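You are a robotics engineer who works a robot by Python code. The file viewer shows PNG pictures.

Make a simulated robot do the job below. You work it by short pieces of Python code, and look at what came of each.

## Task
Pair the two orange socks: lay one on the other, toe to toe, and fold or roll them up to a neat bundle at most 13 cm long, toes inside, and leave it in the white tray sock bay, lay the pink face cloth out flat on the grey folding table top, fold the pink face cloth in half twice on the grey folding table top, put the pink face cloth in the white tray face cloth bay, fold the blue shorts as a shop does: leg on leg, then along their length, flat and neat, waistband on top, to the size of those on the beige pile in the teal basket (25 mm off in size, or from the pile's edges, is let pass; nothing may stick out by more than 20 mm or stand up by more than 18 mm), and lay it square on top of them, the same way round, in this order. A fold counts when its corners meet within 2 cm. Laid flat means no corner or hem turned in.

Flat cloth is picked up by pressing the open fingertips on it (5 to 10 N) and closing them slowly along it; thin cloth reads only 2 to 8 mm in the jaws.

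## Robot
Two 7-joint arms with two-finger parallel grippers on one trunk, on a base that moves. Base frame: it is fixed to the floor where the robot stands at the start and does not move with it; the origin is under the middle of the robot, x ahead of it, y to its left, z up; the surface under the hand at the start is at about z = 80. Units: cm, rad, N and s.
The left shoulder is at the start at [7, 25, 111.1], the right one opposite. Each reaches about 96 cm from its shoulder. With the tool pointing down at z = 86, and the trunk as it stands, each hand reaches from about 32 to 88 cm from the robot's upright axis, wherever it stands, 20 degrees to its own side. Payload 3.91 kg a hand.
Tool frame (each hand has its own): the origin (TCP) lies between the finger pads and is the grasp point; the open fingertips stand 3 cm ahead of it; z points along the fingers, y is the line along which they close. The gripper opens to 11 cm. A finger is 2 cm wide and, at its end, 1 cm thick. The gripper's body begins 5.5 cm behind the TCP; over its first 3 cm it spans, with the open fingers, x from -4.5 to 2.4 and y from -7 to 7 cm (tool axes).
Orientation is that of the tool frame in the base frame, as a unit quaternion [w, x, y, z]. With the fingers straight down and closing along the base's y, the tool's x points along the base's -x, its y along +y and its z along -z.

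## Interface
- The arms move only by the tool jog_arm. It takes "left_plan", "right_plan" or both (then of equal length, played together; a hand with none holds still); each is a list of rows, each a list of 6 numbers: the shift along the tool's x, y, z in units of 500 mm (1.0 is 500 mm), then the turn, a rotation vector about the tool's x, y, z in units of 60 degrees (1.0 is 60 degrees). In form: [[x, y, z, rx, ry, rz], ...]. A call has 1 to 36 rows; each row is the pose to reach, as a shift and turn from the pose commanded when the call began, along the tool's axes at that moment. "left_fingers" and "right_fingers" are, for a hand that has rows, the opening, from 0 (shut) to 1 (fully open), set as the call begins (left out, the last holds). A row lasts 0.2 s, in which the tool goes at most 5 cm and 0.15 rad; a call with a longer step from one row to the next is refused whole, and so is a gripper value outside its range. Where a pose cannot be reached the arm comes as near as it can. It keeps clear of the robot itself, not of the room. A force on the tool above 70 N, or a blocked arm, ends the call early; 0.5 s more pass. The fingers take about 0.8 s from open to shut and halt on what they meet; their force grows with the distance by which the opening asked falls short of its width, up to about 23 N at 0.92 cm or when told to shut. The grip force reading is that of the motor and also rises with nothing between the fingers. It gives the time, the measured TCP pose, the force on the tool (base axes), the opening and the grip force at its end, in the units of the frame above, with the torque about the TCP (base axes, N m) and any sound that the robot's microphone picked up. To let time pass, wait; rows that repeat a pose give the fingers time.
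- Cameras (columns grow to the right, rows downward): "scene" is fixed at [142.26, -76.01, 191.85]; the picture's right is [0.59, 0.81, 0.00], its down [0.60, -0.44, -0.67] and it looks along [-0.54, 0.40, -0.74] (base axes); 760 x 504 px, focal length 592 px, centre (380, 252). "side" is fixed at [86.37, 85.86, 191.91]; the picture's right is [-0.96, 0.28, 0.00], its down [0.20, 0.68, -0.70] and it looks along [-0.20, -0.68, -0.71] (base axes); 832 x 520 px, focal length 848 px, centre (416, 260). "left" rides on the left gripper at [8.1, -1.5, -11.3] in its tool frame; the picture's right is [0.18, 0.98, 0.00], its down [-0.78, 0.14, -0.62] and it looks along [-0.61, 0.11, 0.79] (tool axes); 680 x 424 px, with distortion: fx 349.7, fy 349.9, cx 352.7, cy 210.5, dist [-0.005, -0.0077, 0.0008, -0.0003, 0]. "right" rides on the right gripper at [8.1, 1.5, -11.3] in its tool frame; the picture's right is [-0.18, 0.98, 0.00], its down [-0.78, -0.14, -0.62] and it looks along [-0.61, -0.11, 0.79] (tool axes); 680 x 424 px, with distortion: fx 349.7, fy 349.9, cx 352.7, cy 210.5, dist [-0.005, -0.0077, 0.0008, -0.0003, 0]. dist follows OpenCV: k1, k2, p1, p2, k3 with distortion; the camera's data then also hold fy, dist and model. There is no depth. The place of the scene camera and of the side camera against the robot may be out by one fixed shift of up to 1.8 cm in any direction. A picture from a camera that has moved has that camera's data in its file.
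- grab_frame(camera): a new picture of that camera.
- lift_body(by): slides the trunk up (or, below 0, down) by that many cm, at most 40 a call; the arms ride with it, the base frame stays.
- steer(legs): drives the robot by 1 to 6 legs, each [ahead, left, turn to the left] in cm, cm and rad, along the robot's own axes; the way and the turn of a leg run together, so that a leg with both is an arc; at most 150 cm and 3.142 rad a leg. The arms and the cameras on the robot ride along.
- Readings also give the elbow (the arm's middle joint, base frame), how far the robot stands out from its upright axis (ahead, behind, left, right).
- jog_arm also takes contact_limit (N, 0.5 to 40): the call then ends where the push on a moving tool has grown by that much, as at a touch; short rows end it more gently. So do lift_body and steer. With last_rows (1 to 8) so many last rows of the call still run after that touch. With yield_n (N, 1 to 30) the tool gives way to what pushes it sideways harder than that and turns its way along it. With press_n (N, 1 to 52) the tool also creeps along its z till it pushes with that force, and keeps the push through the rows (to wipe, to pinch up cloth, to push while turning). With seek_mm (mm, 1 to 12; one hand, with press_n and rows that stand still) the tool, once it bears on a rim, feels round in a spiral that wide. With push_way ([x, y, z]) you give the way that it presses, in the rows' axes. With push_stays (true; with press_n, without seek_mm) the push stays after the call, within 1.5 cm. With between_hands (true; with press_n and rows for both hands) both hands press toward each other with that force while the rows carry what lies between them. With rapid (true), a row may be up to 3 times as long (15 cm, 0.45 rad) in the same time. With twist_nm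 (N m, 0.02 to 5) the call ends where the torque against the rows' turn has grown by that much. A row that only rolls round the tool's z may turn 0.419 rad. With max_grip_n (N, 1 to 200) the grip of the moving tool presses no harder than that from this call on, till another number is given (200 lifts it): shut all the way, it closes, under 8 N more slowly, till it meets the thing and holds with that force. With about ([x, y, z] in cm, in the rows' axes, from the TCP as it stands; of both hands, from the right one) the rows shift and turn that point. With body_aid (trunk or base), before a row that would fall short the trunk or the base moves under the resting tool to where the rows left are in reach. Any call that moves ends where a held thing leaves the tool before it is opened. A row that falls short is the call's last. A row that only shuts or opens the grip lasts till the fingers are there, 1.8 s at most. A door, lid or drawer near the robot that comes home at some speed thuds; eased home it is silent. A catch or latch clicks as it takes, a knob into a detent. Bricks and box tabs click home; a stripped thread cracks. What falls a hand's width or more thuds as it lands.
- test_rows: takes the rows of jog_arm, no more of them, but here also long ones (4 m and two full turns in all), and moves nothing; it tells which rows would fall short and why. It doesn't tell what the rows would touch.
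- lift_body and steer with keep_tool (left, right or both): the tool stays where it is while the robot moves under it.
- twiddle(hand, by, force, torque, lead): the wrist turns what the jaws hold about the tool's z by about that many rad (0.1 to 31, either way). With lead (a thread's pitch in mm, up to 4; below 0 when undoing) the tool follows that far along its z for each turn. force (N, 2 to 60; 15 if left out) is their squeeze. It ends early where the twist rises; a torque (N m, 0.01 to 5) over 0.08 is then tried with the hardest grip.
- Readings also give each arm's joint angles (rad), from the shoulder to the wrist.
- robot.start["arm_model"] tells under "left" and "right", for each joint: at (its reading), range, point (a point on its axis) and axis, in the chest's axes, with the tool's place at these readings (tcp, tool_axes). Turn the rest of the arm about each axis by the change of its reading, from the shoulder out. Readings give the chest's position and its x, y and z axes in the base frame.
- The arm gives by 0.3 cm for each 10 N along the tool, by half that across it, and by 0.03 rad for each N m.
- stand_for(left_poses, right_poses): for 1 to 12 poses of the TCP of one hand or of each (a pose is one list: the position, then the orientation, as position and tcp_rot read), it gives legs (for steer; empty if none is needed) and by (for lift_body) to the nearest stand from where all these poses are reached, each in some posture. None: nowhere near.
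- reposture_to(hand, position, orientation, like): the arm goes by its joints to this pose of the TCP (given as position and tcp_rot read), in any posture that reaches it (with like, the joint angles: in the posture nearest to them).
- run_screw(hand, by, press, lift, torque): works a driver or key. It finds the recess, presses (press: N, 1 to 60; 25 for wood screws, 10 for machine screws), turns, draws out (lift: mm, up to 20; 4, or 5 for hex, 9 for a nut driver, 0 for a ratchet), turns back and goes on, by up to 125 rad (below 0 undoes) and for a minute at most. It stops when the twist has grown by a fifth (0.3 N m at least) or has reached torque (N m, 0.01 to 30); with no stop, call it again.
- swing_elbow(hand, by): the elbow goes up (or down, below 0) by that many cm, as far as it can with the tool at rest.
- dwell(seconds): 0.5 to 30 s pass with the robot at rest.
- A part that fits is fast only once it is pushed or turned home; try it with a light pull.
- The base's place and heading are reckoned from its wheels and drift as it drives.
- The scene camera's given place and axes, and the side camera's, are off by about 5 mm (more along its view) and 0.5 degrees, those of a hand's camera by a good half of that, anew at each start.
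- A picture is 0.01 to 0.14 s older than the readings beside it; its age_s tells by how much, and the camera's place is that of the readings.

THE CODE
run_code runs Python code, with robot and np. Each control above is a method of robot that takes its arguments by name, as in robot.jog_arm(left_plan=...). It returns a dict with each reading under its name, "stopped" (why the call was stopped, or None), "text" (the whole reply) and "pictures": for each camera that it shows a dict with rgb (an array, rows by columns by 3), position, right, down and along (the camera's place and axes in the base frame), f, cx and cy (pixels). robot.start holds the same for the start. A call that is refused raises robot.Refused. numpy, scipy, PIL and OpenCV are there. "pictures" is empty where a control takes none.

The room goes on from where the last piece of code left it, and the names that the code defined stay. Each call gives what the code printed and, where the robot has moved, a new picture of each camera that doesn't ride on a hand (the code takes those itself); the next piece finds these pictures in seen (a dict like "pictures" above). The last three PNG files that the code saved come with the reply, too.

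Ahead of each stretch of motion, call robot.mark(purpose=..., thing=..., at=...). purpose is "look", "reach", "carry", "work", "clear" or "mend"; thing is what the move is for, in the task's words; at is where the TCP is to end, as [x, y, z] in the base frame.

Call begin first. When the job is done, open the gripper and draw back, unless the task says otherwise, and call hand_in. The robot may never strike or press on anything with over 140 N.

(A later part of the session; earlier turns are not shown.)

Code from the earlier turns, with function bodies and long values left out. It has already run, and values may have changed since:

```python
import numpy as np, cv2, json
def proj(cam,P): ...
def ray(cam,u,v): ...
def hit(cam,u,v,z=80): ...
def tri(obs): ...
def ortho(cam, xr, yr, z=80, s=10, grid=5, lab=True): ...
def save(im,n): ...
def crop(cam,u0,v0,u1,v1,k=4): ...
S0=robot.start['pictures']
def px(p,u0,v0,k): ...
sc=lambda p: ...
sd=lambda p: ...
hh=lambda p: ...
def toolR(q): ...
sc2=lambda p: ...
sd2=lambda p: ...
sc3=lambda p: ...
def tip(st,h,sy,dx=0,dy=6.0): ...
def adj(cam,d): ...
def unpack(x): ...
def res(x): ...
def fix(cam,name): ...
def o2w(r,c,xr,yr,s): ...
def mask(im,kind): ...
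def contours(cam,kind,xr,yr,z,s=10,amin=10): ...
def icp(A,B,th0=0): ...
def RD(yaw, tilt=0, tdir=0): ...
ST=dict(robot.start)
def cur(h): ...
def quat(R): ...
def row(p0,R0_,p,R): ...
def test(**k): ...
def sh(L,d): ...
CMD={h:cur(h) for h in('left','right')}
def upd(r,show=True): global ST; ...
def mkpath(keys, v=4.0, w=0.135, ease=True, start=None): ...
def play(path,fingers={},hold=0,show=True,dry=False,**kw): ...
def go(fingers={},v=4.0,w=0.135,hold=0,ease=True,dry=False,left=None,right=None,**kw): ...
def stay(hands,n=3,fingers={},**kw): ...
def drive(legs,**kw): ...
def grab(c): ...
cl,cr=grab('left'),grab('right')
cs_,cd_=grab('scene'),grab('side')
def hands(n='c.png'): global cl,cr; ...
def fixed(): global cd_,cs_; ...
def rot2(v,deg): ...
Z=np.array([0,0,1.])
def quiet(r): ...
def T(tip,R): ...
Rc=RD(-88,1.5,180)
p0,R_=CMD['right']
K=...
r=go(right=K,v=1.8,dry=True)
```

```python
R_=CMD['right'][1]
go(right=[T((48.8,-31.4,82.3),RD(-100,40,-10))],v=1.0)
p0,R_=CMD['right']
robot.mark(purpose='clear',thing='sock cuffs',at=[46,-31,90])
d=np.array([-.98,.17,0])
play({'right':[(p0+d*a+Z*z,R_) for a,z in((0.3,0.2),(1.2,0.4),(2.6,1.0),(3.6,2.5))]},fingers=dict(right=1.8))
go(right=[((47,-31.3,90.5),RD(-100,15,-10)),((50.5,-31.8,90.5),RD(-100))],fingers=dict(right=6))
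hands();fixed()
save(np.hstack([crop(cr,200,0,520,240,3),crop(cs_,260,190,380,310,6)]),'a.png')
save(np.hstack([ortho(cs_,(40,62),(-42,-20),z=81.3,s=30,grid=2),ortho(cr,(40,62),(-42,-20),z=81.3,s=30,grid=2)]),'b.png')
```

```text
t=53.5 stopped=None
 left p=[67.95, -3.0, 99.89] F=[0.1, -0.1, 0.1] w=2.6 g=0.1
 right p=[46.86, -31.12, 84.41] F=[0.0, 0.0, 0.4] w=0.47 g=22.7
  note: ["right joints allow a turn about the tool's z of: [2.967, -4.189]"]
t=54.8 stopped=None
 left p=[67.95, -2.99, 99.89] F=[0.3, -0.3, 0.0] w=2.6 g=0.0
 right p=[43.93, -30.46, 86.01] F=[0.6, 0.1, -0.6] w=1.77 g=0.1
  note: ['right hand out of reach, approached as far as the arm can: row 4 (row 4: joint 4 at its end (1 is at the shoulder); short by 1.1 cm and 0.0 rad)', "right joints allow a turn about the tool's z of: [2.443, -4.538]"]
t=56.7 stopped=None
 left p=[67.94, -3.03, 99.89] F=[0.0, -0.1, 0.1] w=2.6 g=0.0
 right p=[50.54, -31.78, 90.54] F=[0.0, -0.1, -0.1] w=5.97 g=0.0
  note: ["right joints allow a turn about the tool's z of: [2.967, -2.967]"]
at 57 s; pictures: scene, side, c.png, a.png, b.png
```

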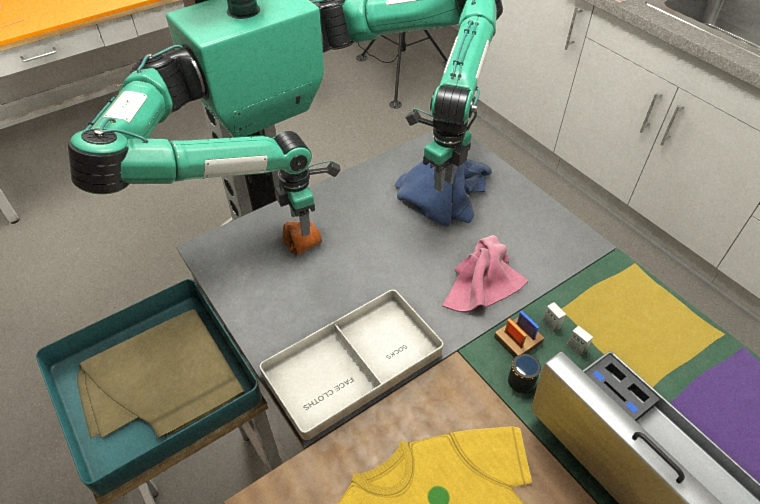

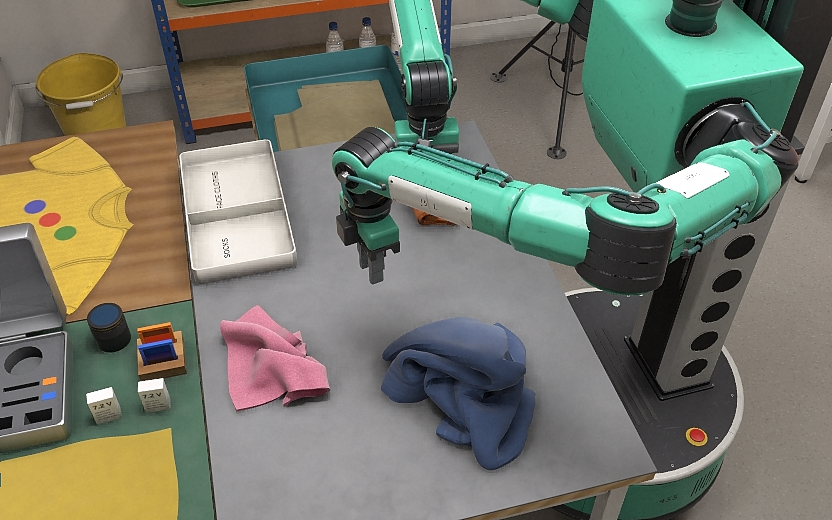

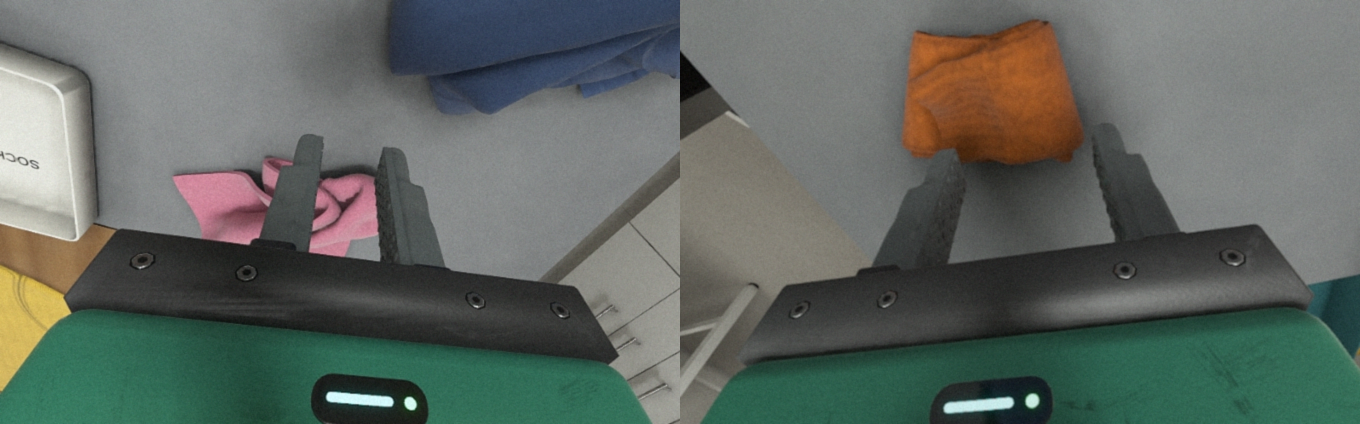

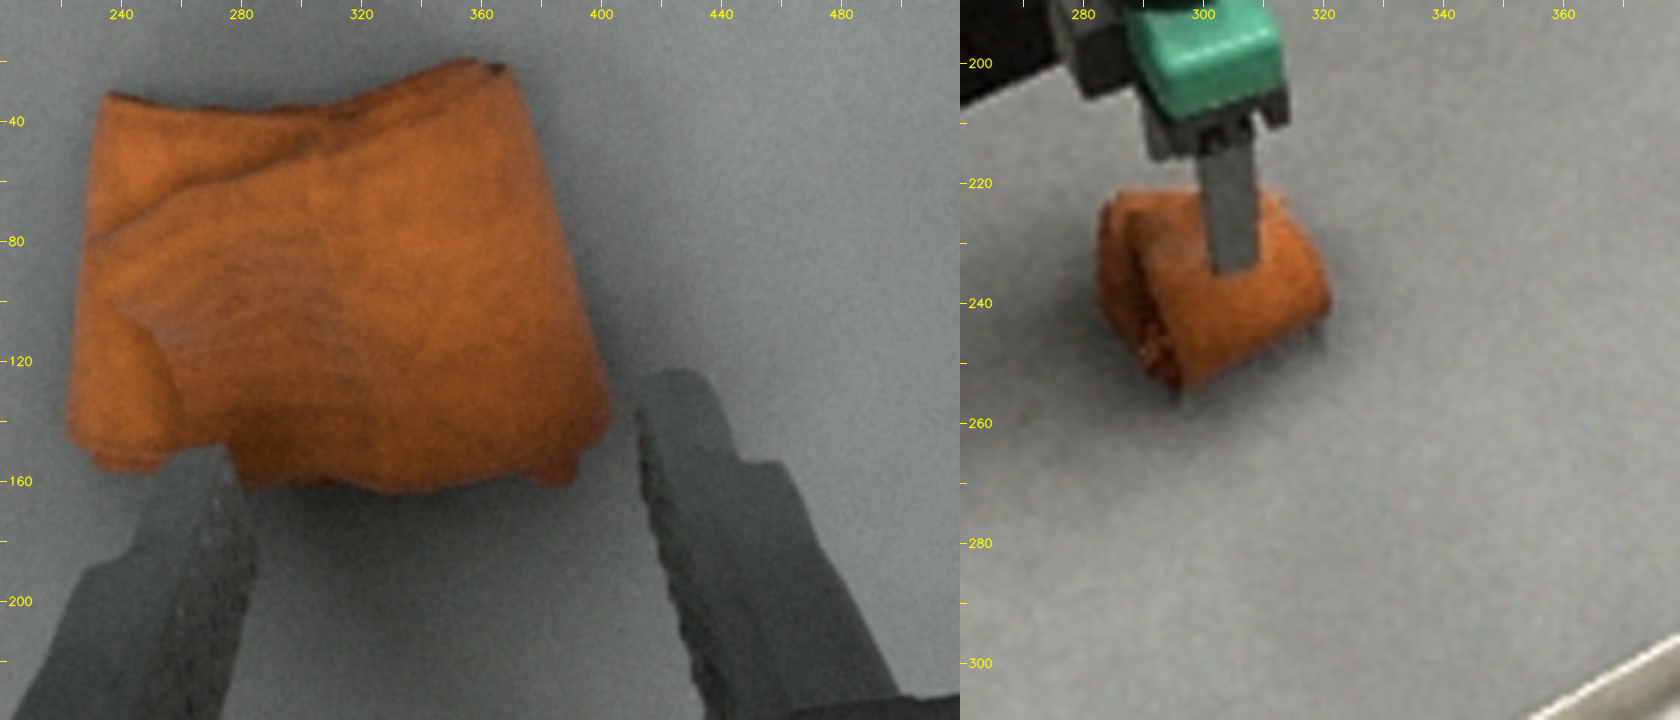

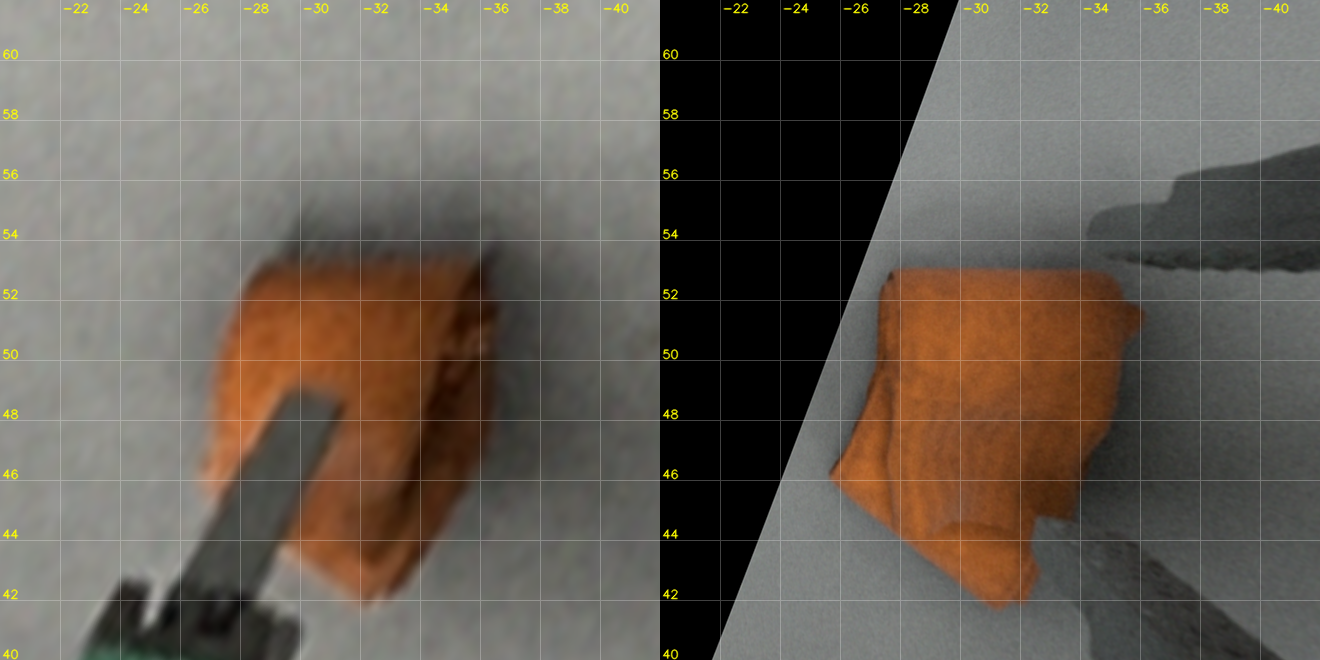

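```python
robot.mark(purpose='reach',thing='sock bundle',at=[49.7,-31.6,83.4])
test(right=[((49.7,-31.6,89),RD(-184)),((49.7,-31.6,83.4),RD(-184)),((70,-32.7,92),RD(-180)),((86,-32.7,90),RD(-180)),((86,-32.7,83.8),RD(-180))])
go(right=[((49.8,-31.6,88),RD(-176)),((49.7,-31.6,83.45),RD(-184))],fingers=dict(right=11),w=0.14,v=2.5)
hands()
save(crop(cr,200,0,520,240,3),'a.png')
```

```text
every row is in reach
t=59.7 stopped=None
 left p=[67.94, -3.03, 99.9] F=[0.3, 0.3, 0.2] w=2.6 g=0.1
 right p=[49.71, -31.71, 83.5] F=[0.4, 0.1, 0.2] w=10.95 g=0.0
  note: ["right joints allow a turn about the tool's z of: [1.396, -4.538]"]
at 60 s; pictures: scene, side, c.png, a.png
```

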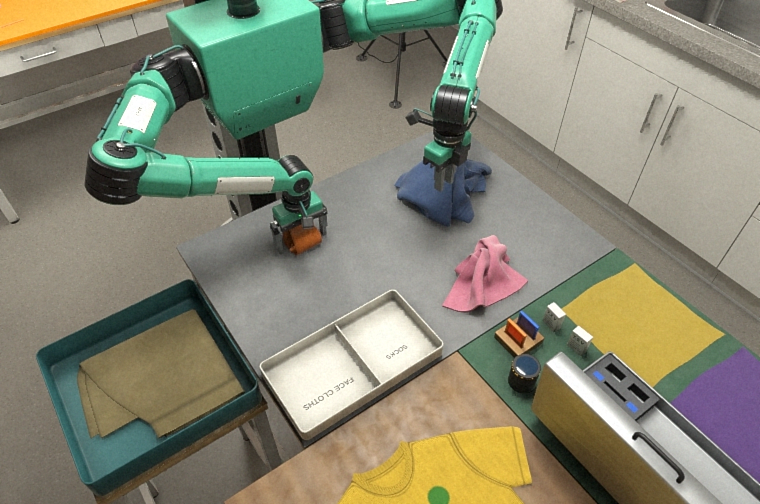

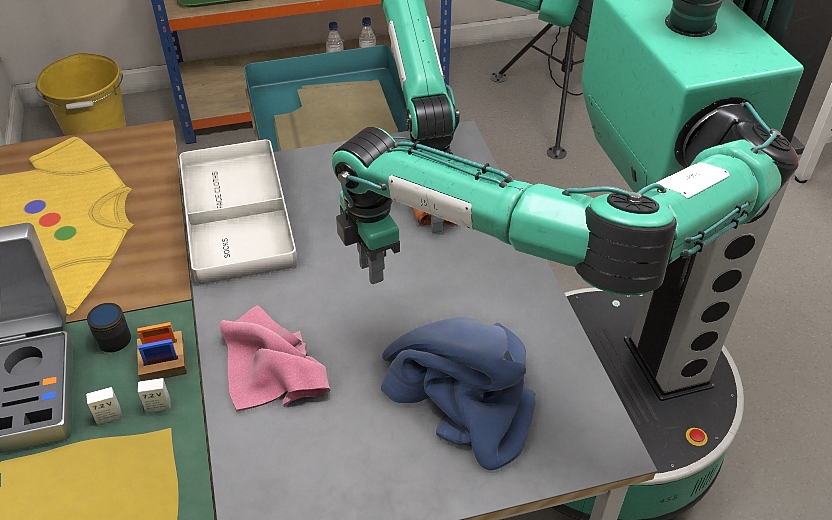

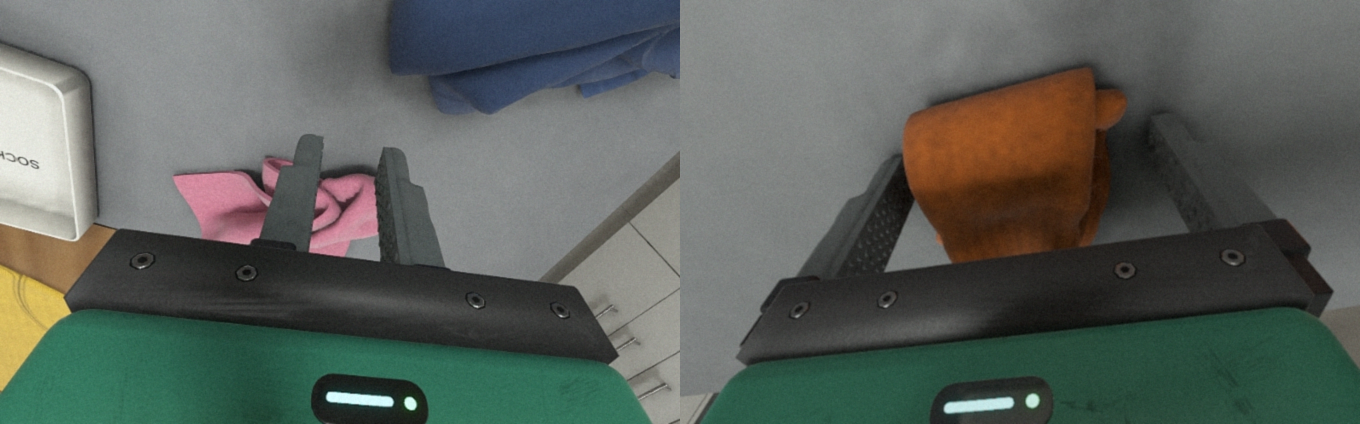

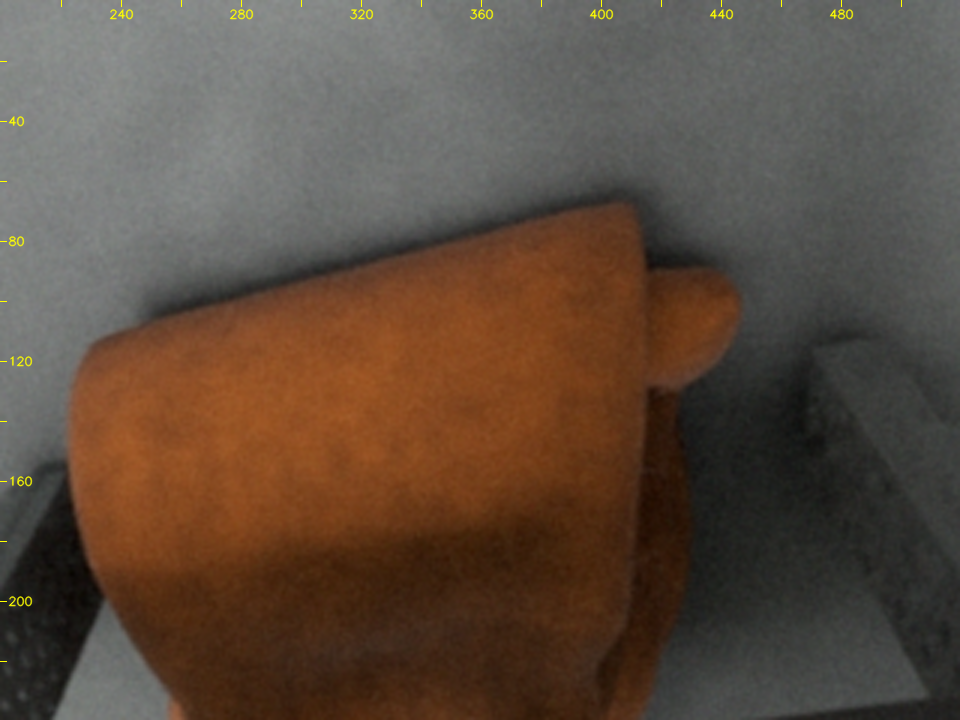

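```python
play({'right':[(np.array([50.4,-31.6,83.25]),RD(-184))]*2},fingers=dict(right=8.6))
r=stay(['right'],8,fingers=dict(right=0),max_grip_n=3)
hands()
save(crop(cr,200,0,520,240,3),'a.png')
```

```text
t=60.5 stopped=None
 left p=[67.95, -3.02, 99.89] F=[0.3, 0.0, 0.2] w=2.6 g=0.0
 right p=[50.45, -31.61, 83.24] F=[0.4, 0.1, -0.4] w=8.65 g=0.0
  note: ["right joints allow a turn about the tool's z of: [1.396, -4.538]"]
t=66.3 stopped=None
 left p=[67.95, -3.02, 99.89] F=[0.3, 0.3, 0.1] w=2.6 g=0.0
 right p=[50.41, -31.65, 83.25] F=[0.6, 0.2, 0.4] w=2.9 g=2.3
  note: ["right joints allow a turn about the tool's z of: [1.396, -4.538]"]
at 66 s; pictures: scene, side, c.png, a.png
```

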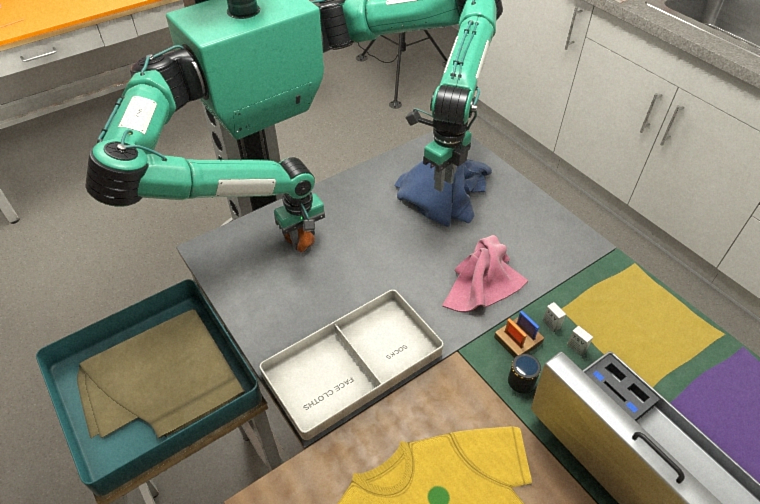

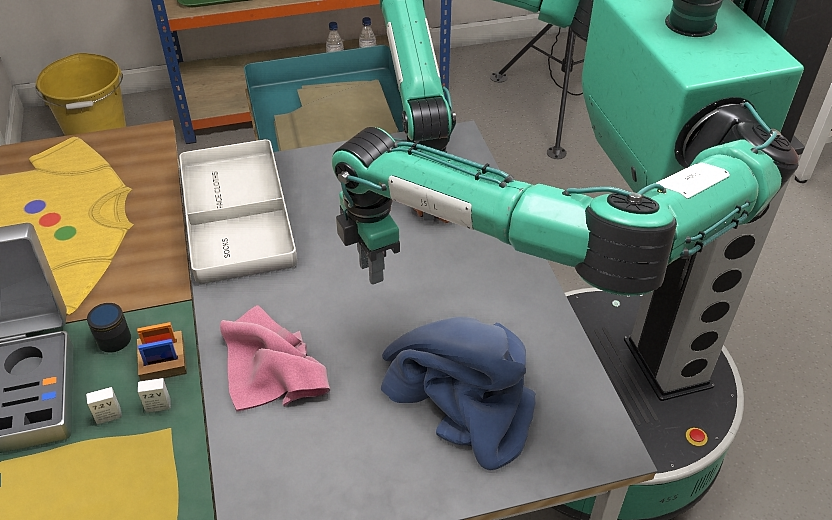

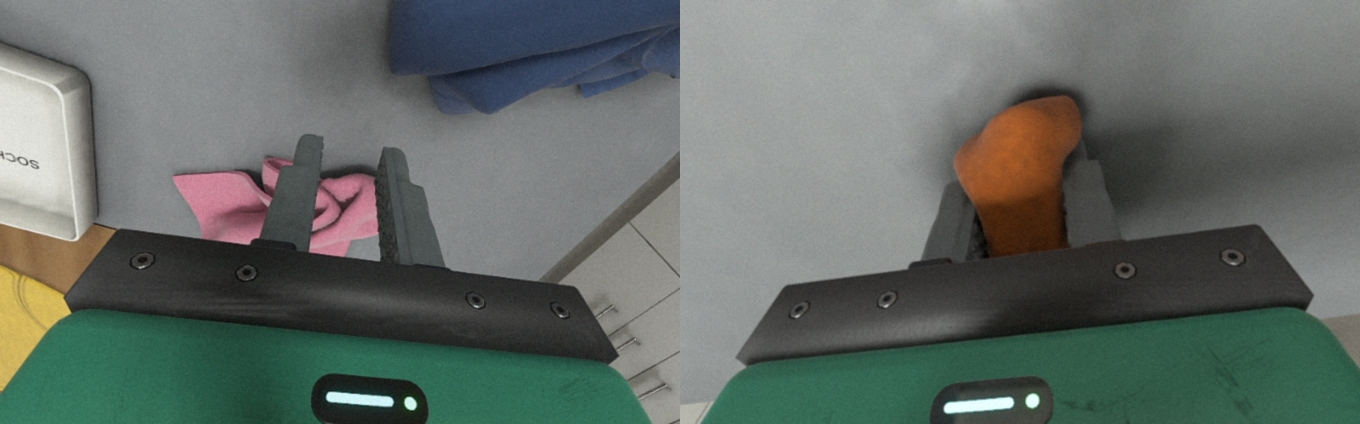

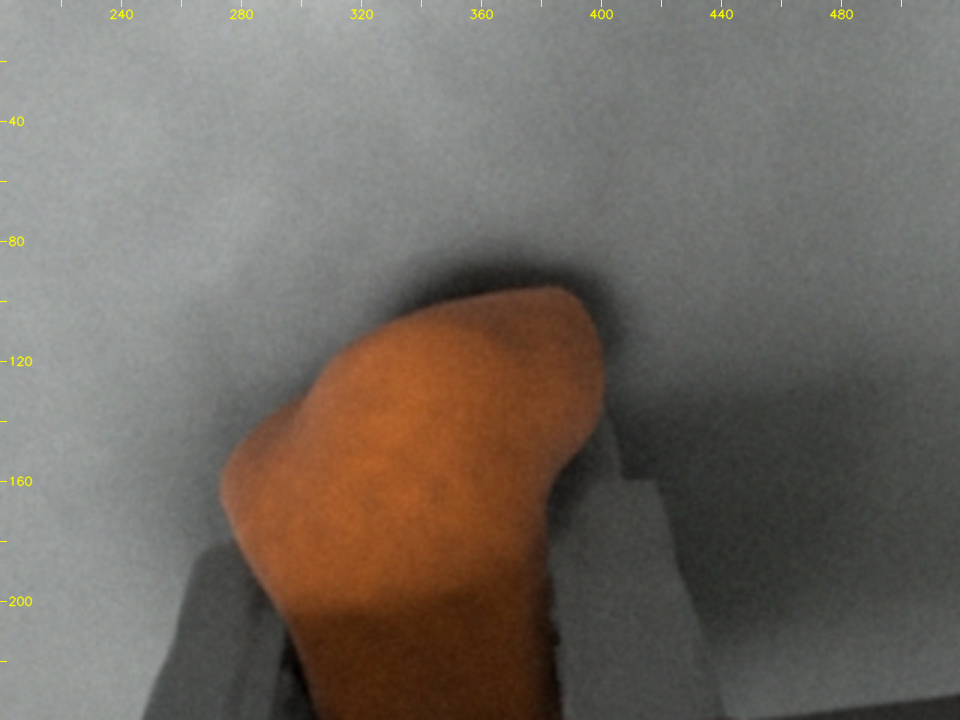

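```python
robot.mark(purpose='carry',thing='sock bundle to the sock bay',at=[86.3,-32.7,83.9])
go(right=[((52,-31.7,88.5),RD(-184)),((62,-32,93),RD(-183)),((79,-32.6,92),RD(-181)),((86,-32.7,89.5),RD(-180))],v=3.5)
hands();fixed()
save(np.hstack([crop(cs_,340,260,460,380,6),crop(cd_,190,150,310,270,6)]),'a.png')
```

```text
t=70.2 stopped=None
 left p=[67.95, -2.98, 99.88] F=[0.0, 0.0, 0.2] w=2.6 g=0.1
 right p=[86.01, -32.75, 89.52] F=[0.2, 0.1, -0.3] w=2.58 g=2.2
  note: ["right joints allow a turn about the tool's z of: [2.618, -3.316]"]
at 70 s; pictures: scene, side, c.png, a.png
```

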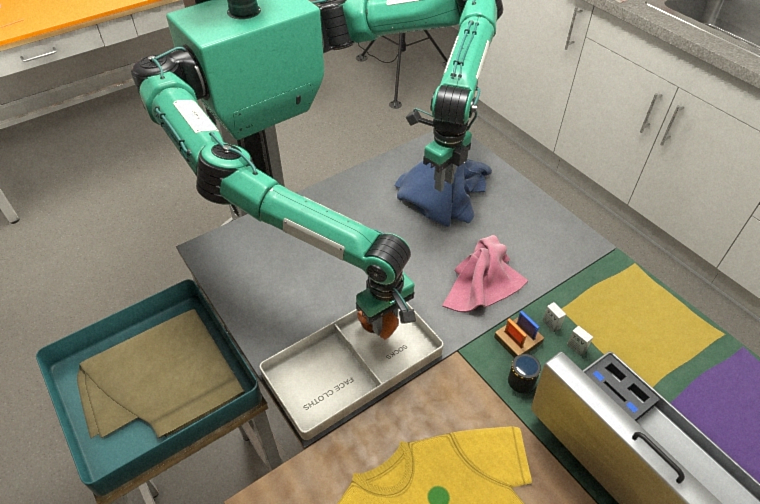

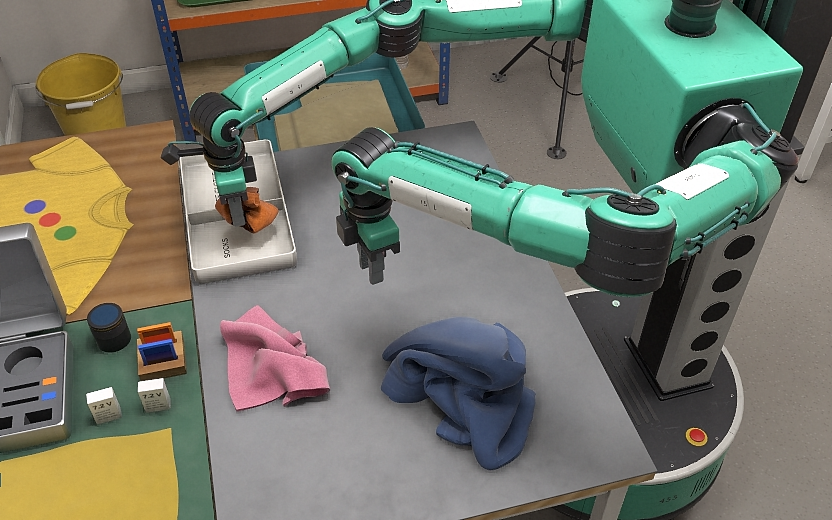

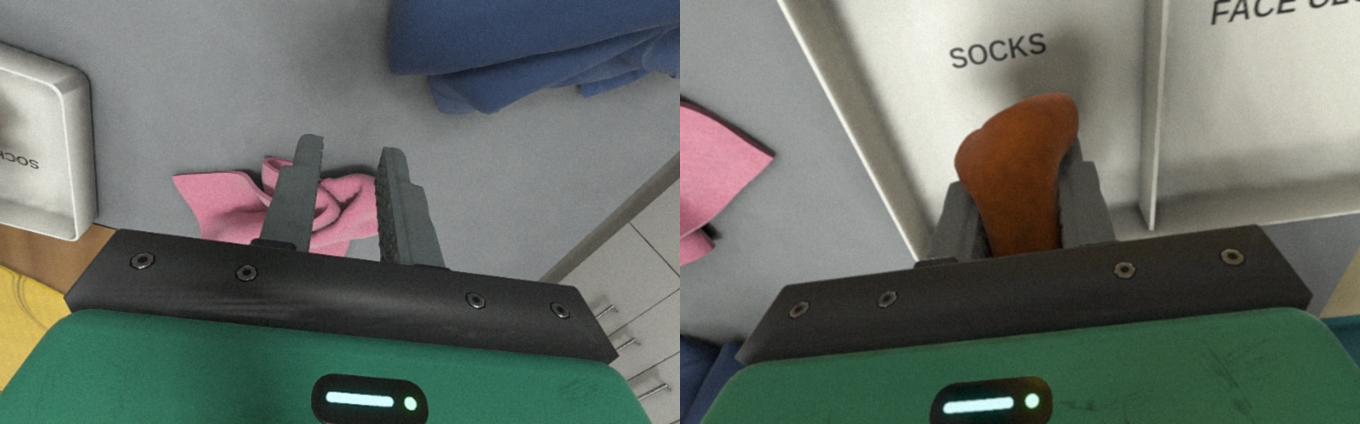

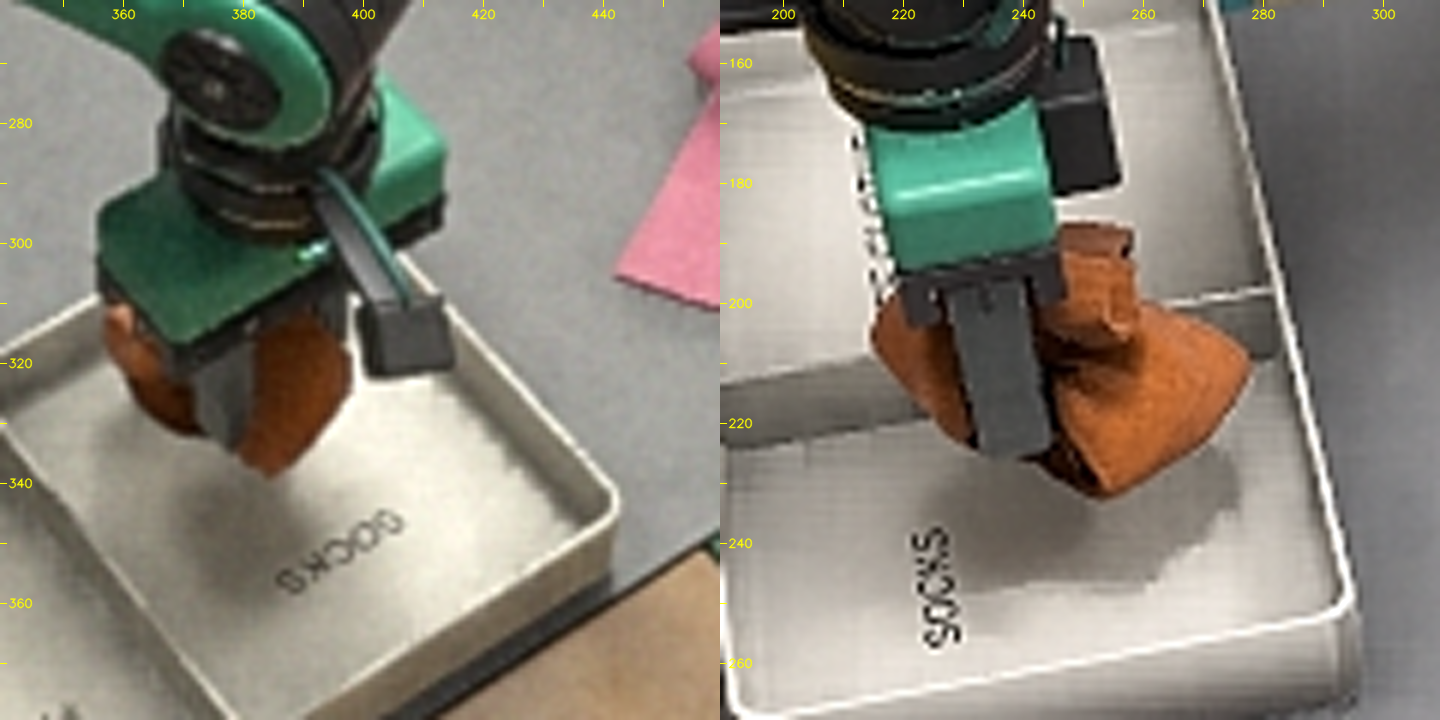

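```python
go(right=[((87,-32.7,86.5),RD(-180)),((87.2,-32.7,83.7),RD(-180))],v=2,contact_limit=6)
robot.mark(purpose='clear',thing='sock bundle',at=[86,-32,92])
stay(['right'],3,fingers=dict(right=10),max_grip_n=200)
go(right=[((87,-32.7,88),RD(-180)),((85.5,-32.2,92),RD(-180))],v=3)
hands();fixed()
save(np.hstack([crop(cs_,340,260,460,380,6),crop(cd_,190,150,310,270,6)]),'a.png')
```

```text
t=73.2 stopped=None
 left p=[67.95, -2.96, 99.88] F=[0.1, -0.1, 0.0] w=2.6 g=0.1
 right p=[87.33, -32.72, 83.71] F=[0.5, -0.1, 0.9] w=2.55 g=2.1
  note: ["right joints allow a turn about the tool's z of: [2.618, -3.316]"]
t=75.1 stopped=None
 left p=[67.95, -2.99, 99.89] F=[0.0, -0.1, 0.2] w=2.6 g=0.1
 right p=[87.17, -32.84, 83.72] F=[0.0, 0.0, -0.2] w=10.0 g=0.1
  note: ["right joints allow a turn about the tool's z of: [2.618, -3.316]"]
t=77.1 stopped=None
 left p=[67.95, -2.99, 99.88] F=[0.3, -0.2, 0.2] w=2.6 g=0.0
 right p=[85.49, -32.34, 92.04] F=[0.1, -0.1, -0.2] w=10.0 g=0.1
  note: ["right joints allow a turn about the tool's z of: [2.618, -3.491]"]
at 77 s; pictures: scene, side, c.png, a.png
```

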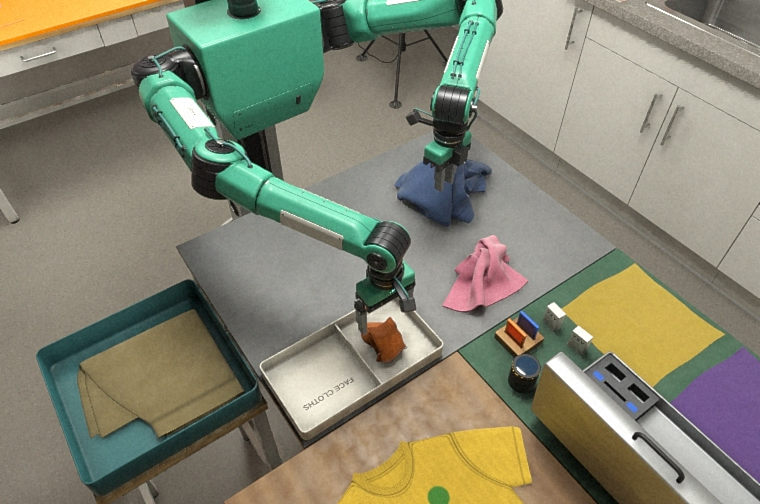

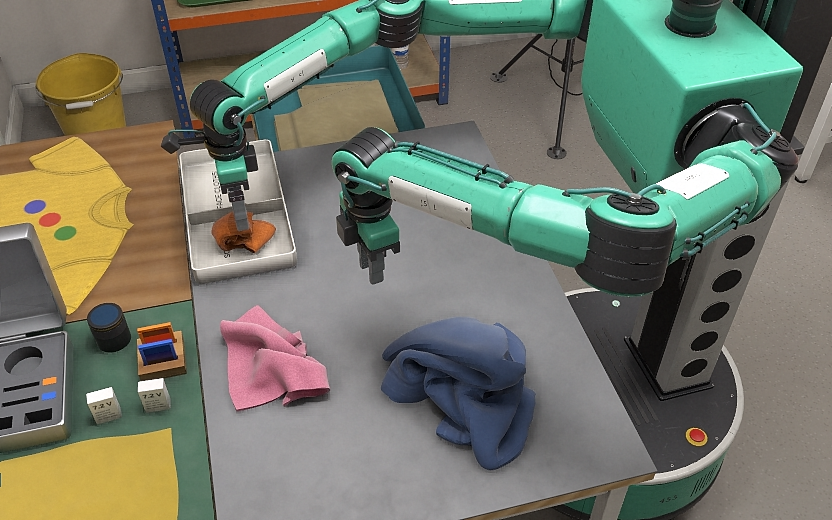

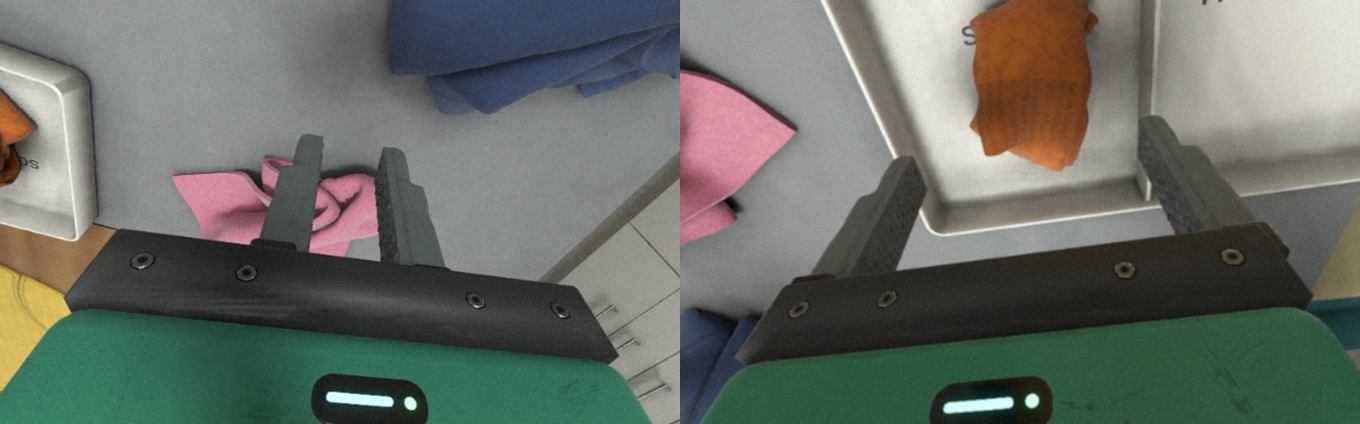

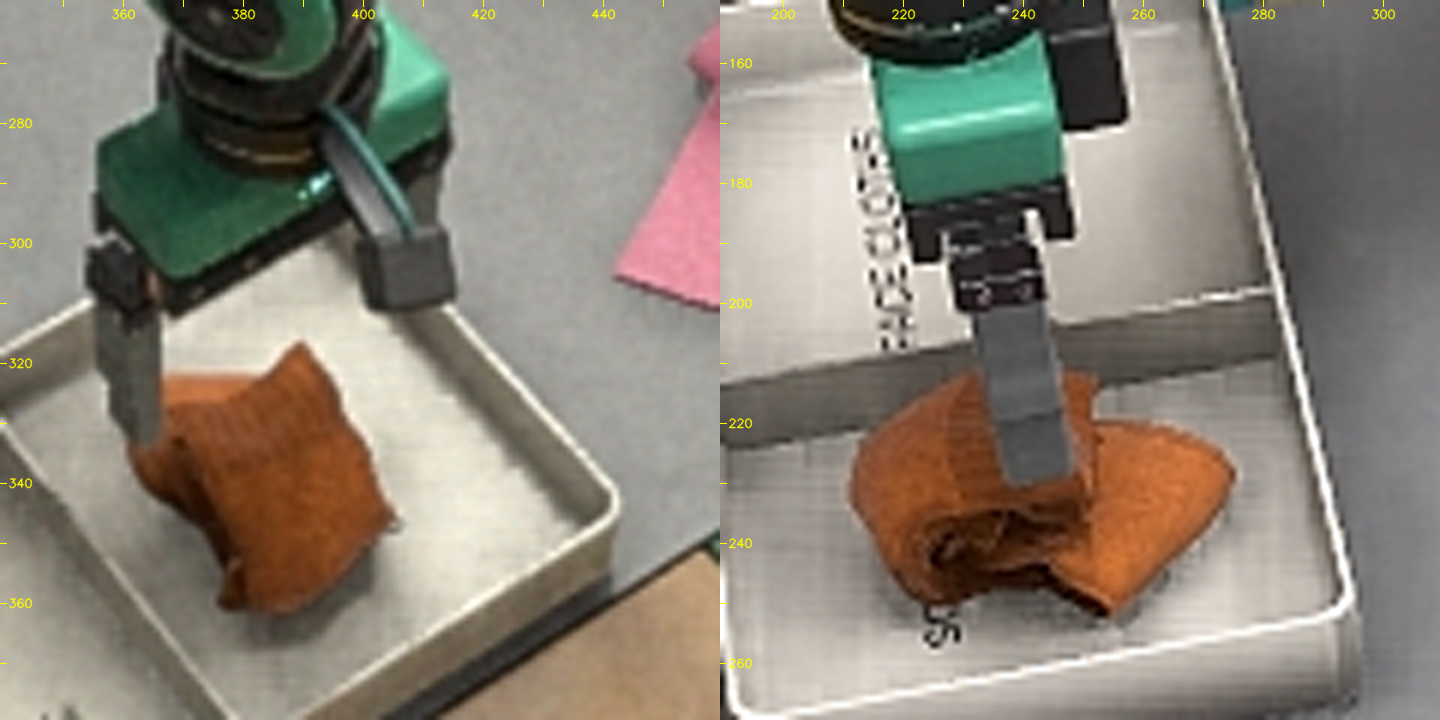

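```python
a=lambda p:px(p,340,260,6); b=lambda p:px((p[0]-720,p[1]),190,150,6)
print(tri([(cs_,*a((298,341))),(cd_,*b((1088,482))),(cr,971,121)][:2]), tri([(cs_,*a((298,341))),(cr,291,121)]))
print(tri([(cd_,*b((1236,473))),(cr,381,170)]), tri([(cd_,*b((1107,615))),(cr,306,155)]))
save(np.hstack([ortho(cs_,(74,98),(-43,-22),z=82,s=24,grid=2),ortho(cd_,(74,98),(-43,-22),z=82,s=24,grid=2),ortho(cr,(74,98),(-43,-22),z=82,s=24,grid=2)]),'b.png')
```

```text
(array([ 83.85800591, -30.51722961,  85.36192351]), [0.15, 0.15]) (array([ 86.40809524, -30.84943899,  88.15342462]), [1.45, 1.45])
(array([ 79.63315876, -33.66138813,  81.36991424]), [0.32, 0.32]) (array([ 83.48738269, -28.47374337,  82.19207638]), [0.83, 0.83])
at 77 s; pictures: b.png
```

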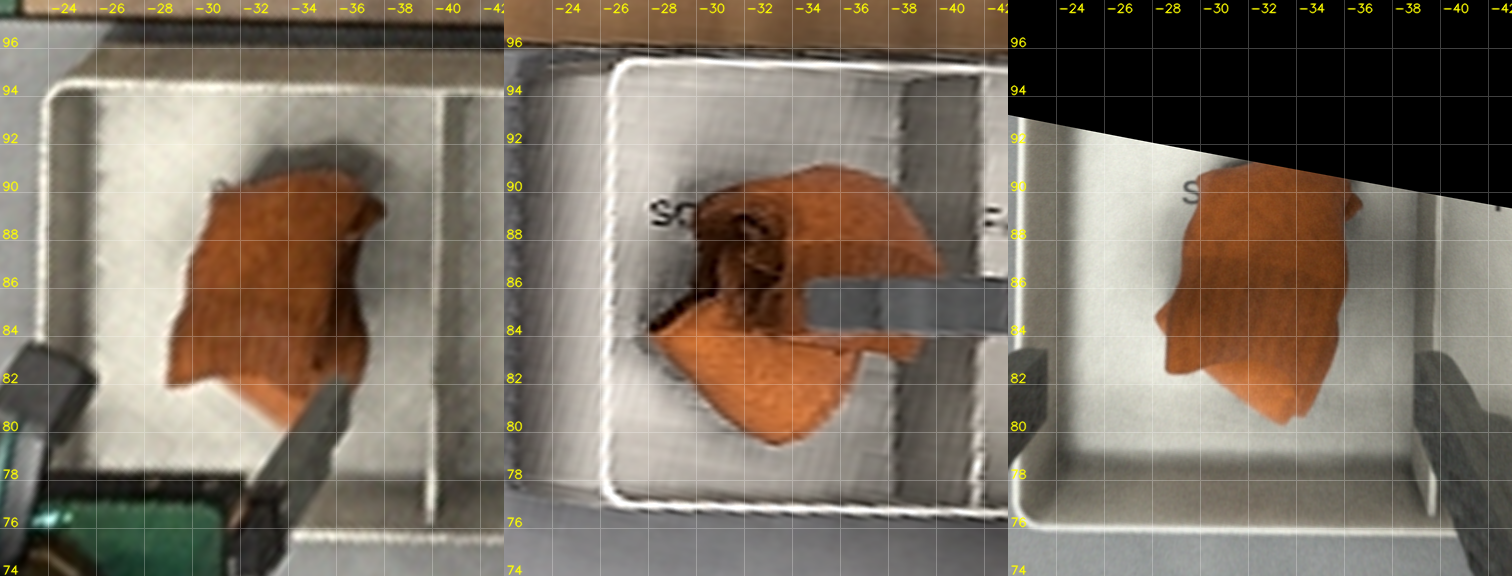

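```python
robot.mark(purpose='work',thing='pat the sock bundle flat',at=[86,-33.2,85])
go(right=[((86.8,-33.2,89.8),RD(-180))],fingers=dict(right=1.4),v=1.2)
go(right=[((86.0,-33.2,84.9),RD(-180))],v=0.6,ease=False,contact_limit=5)
robot.mark(purpose='clear',thing='sock bundle',at=[85,-30,92])
go(right=[((85.8,-33.2,88),RD(-180)),((85,-31,91.5),RD(-182))],fingers=dict(right=3.2),v=3)
hands();fixed()
save(np.hstack([crop(cs_,340,260,460,380,6),crop(cd_,190,150,310,270,6)]),'a.png')
```

```text
t=78.8 stopped=None
 left p=[67.95, -2.97, 99.88] F=[0.2, 0.1, 0.3] w=2.6 g=0.0
 right p=[86.84, -33.27, 89.86] F=[0.1, -0.1, -0.3] w=1.4 g=0.1
  note: ["right joints allow a turn about the tool's z of: [2.618, -3.316]"]
t=81.6 stopped=stopped in row 9 (right hand): the force on the tool changed by as much as was asked; the commanded pose now lies on the row's line, as far along as the tool got
 left p=[67.94, -2.98, 99.88] F=[0.1, 0.0, 0.1] w=2.6 g=0.1
 right p=[86.05, -33.34, 85.34] F=[-0.1, -0.4, 3.0] w=1.4 g=0.0
  note: ["right joints allow a turn about the tool's z of: [2.618, -3.316]", "stopped in row 9 (right hand): the force on the tool changed by as much as was asked; the commanded pose now lies on the row's line, as far along as the tool got"]
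t=83.1 stopped=None
 left p=[67.96, -2.99, 99.89] F=[0.2, 0.2, 0.2] w=2.6 g=0.0
 right p=[84.97, -31.03, 91.45] F=[0.2, -0.3, -0.1] w=3.2 g=0.1
  note: ["right joints allow a turn about the tool's z of: [2.443, -3.491]"]
at 83 s; pictures: scene, side, c.png, a.png
```

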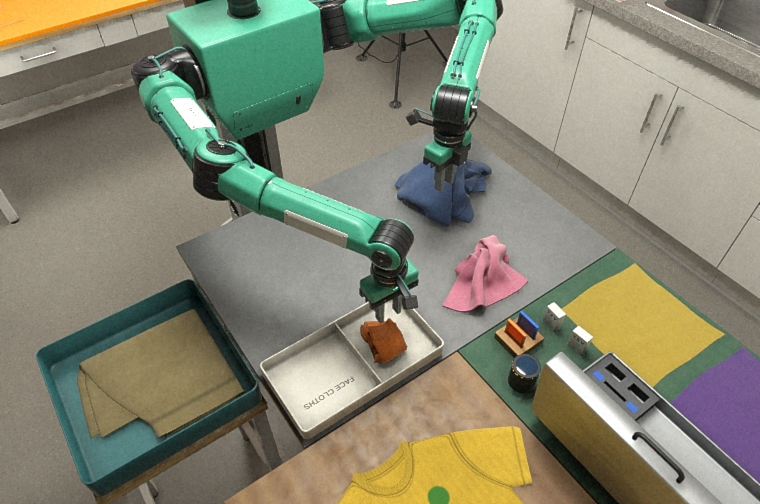

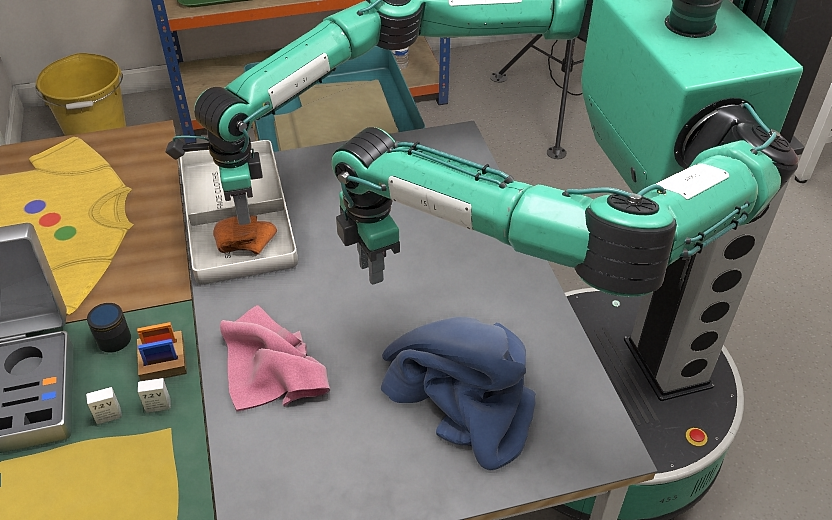

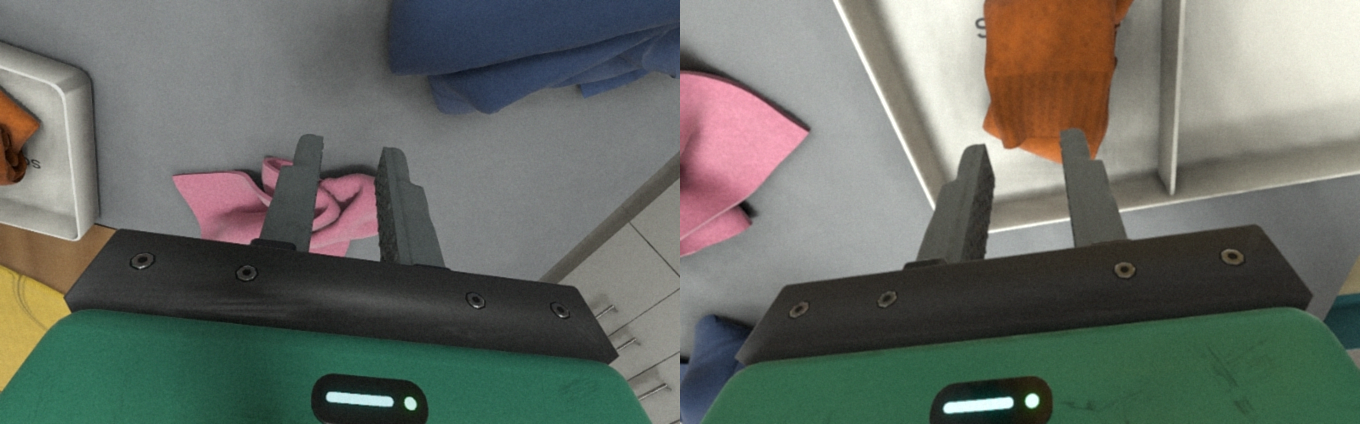

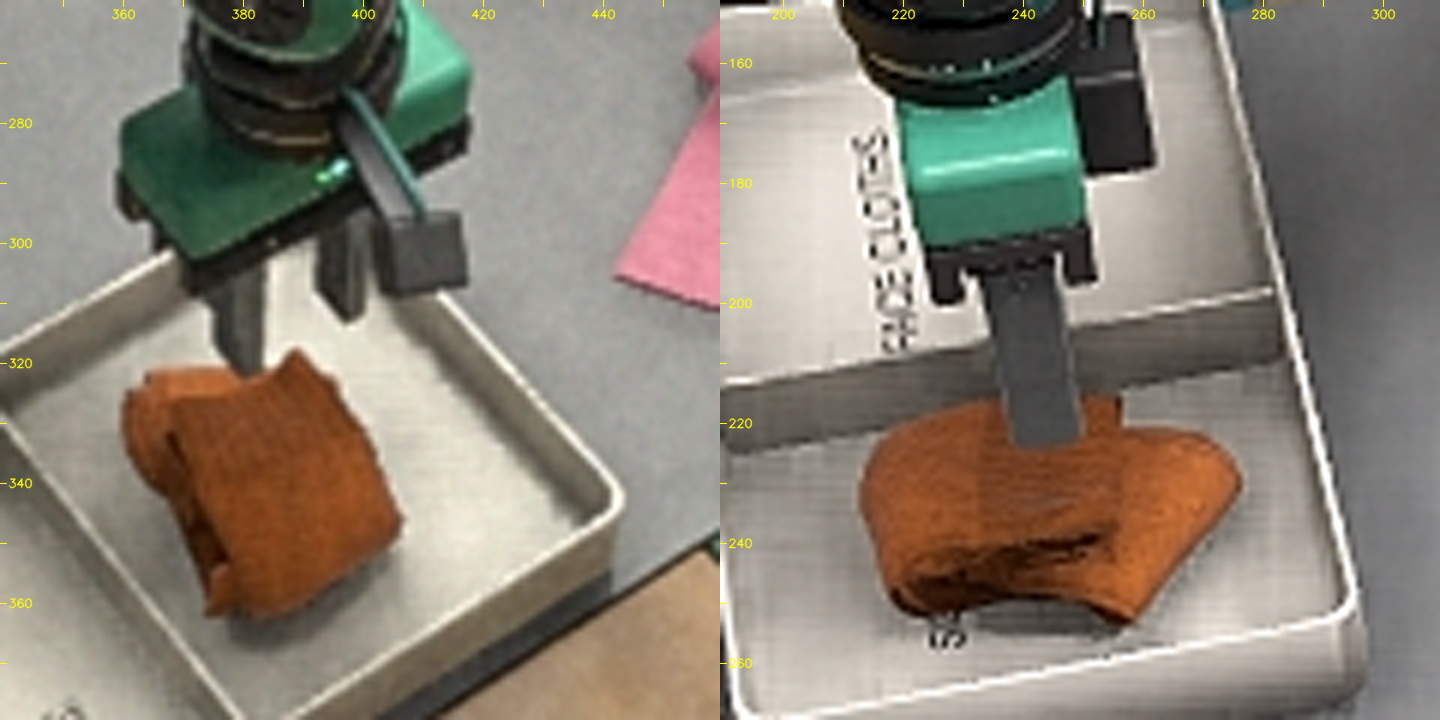

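```python
save(np.hstack([ortho(cs_,(72,98),(-21,11),z=80.3,s=23,grid=2),ortho(cd_,(72,98),(-21,11),z=80.3,s=23,grid=2)]),'a.png')
save(np.hstack([ortho(S0['left'],(72,98),(-21,11),z=80.3,s=23,grid=2),ortho(cr,(72,98),(-21,11),z=80.3,s=23,grid=2)]),'b.png')
print(ST['left_joint angles'],ST['right_joint angles'],ST['chest position'])
```

```text
[1.97, 0.581, -1.937, 1.602, 1.901, -1.424, 1.112] [1.663, 0.127, -1.864, 0.691, -1.297, 1.464, 0.569] [5.56, -19.64, 111.06]
at 83 s; pictures: a.png, b.png
```

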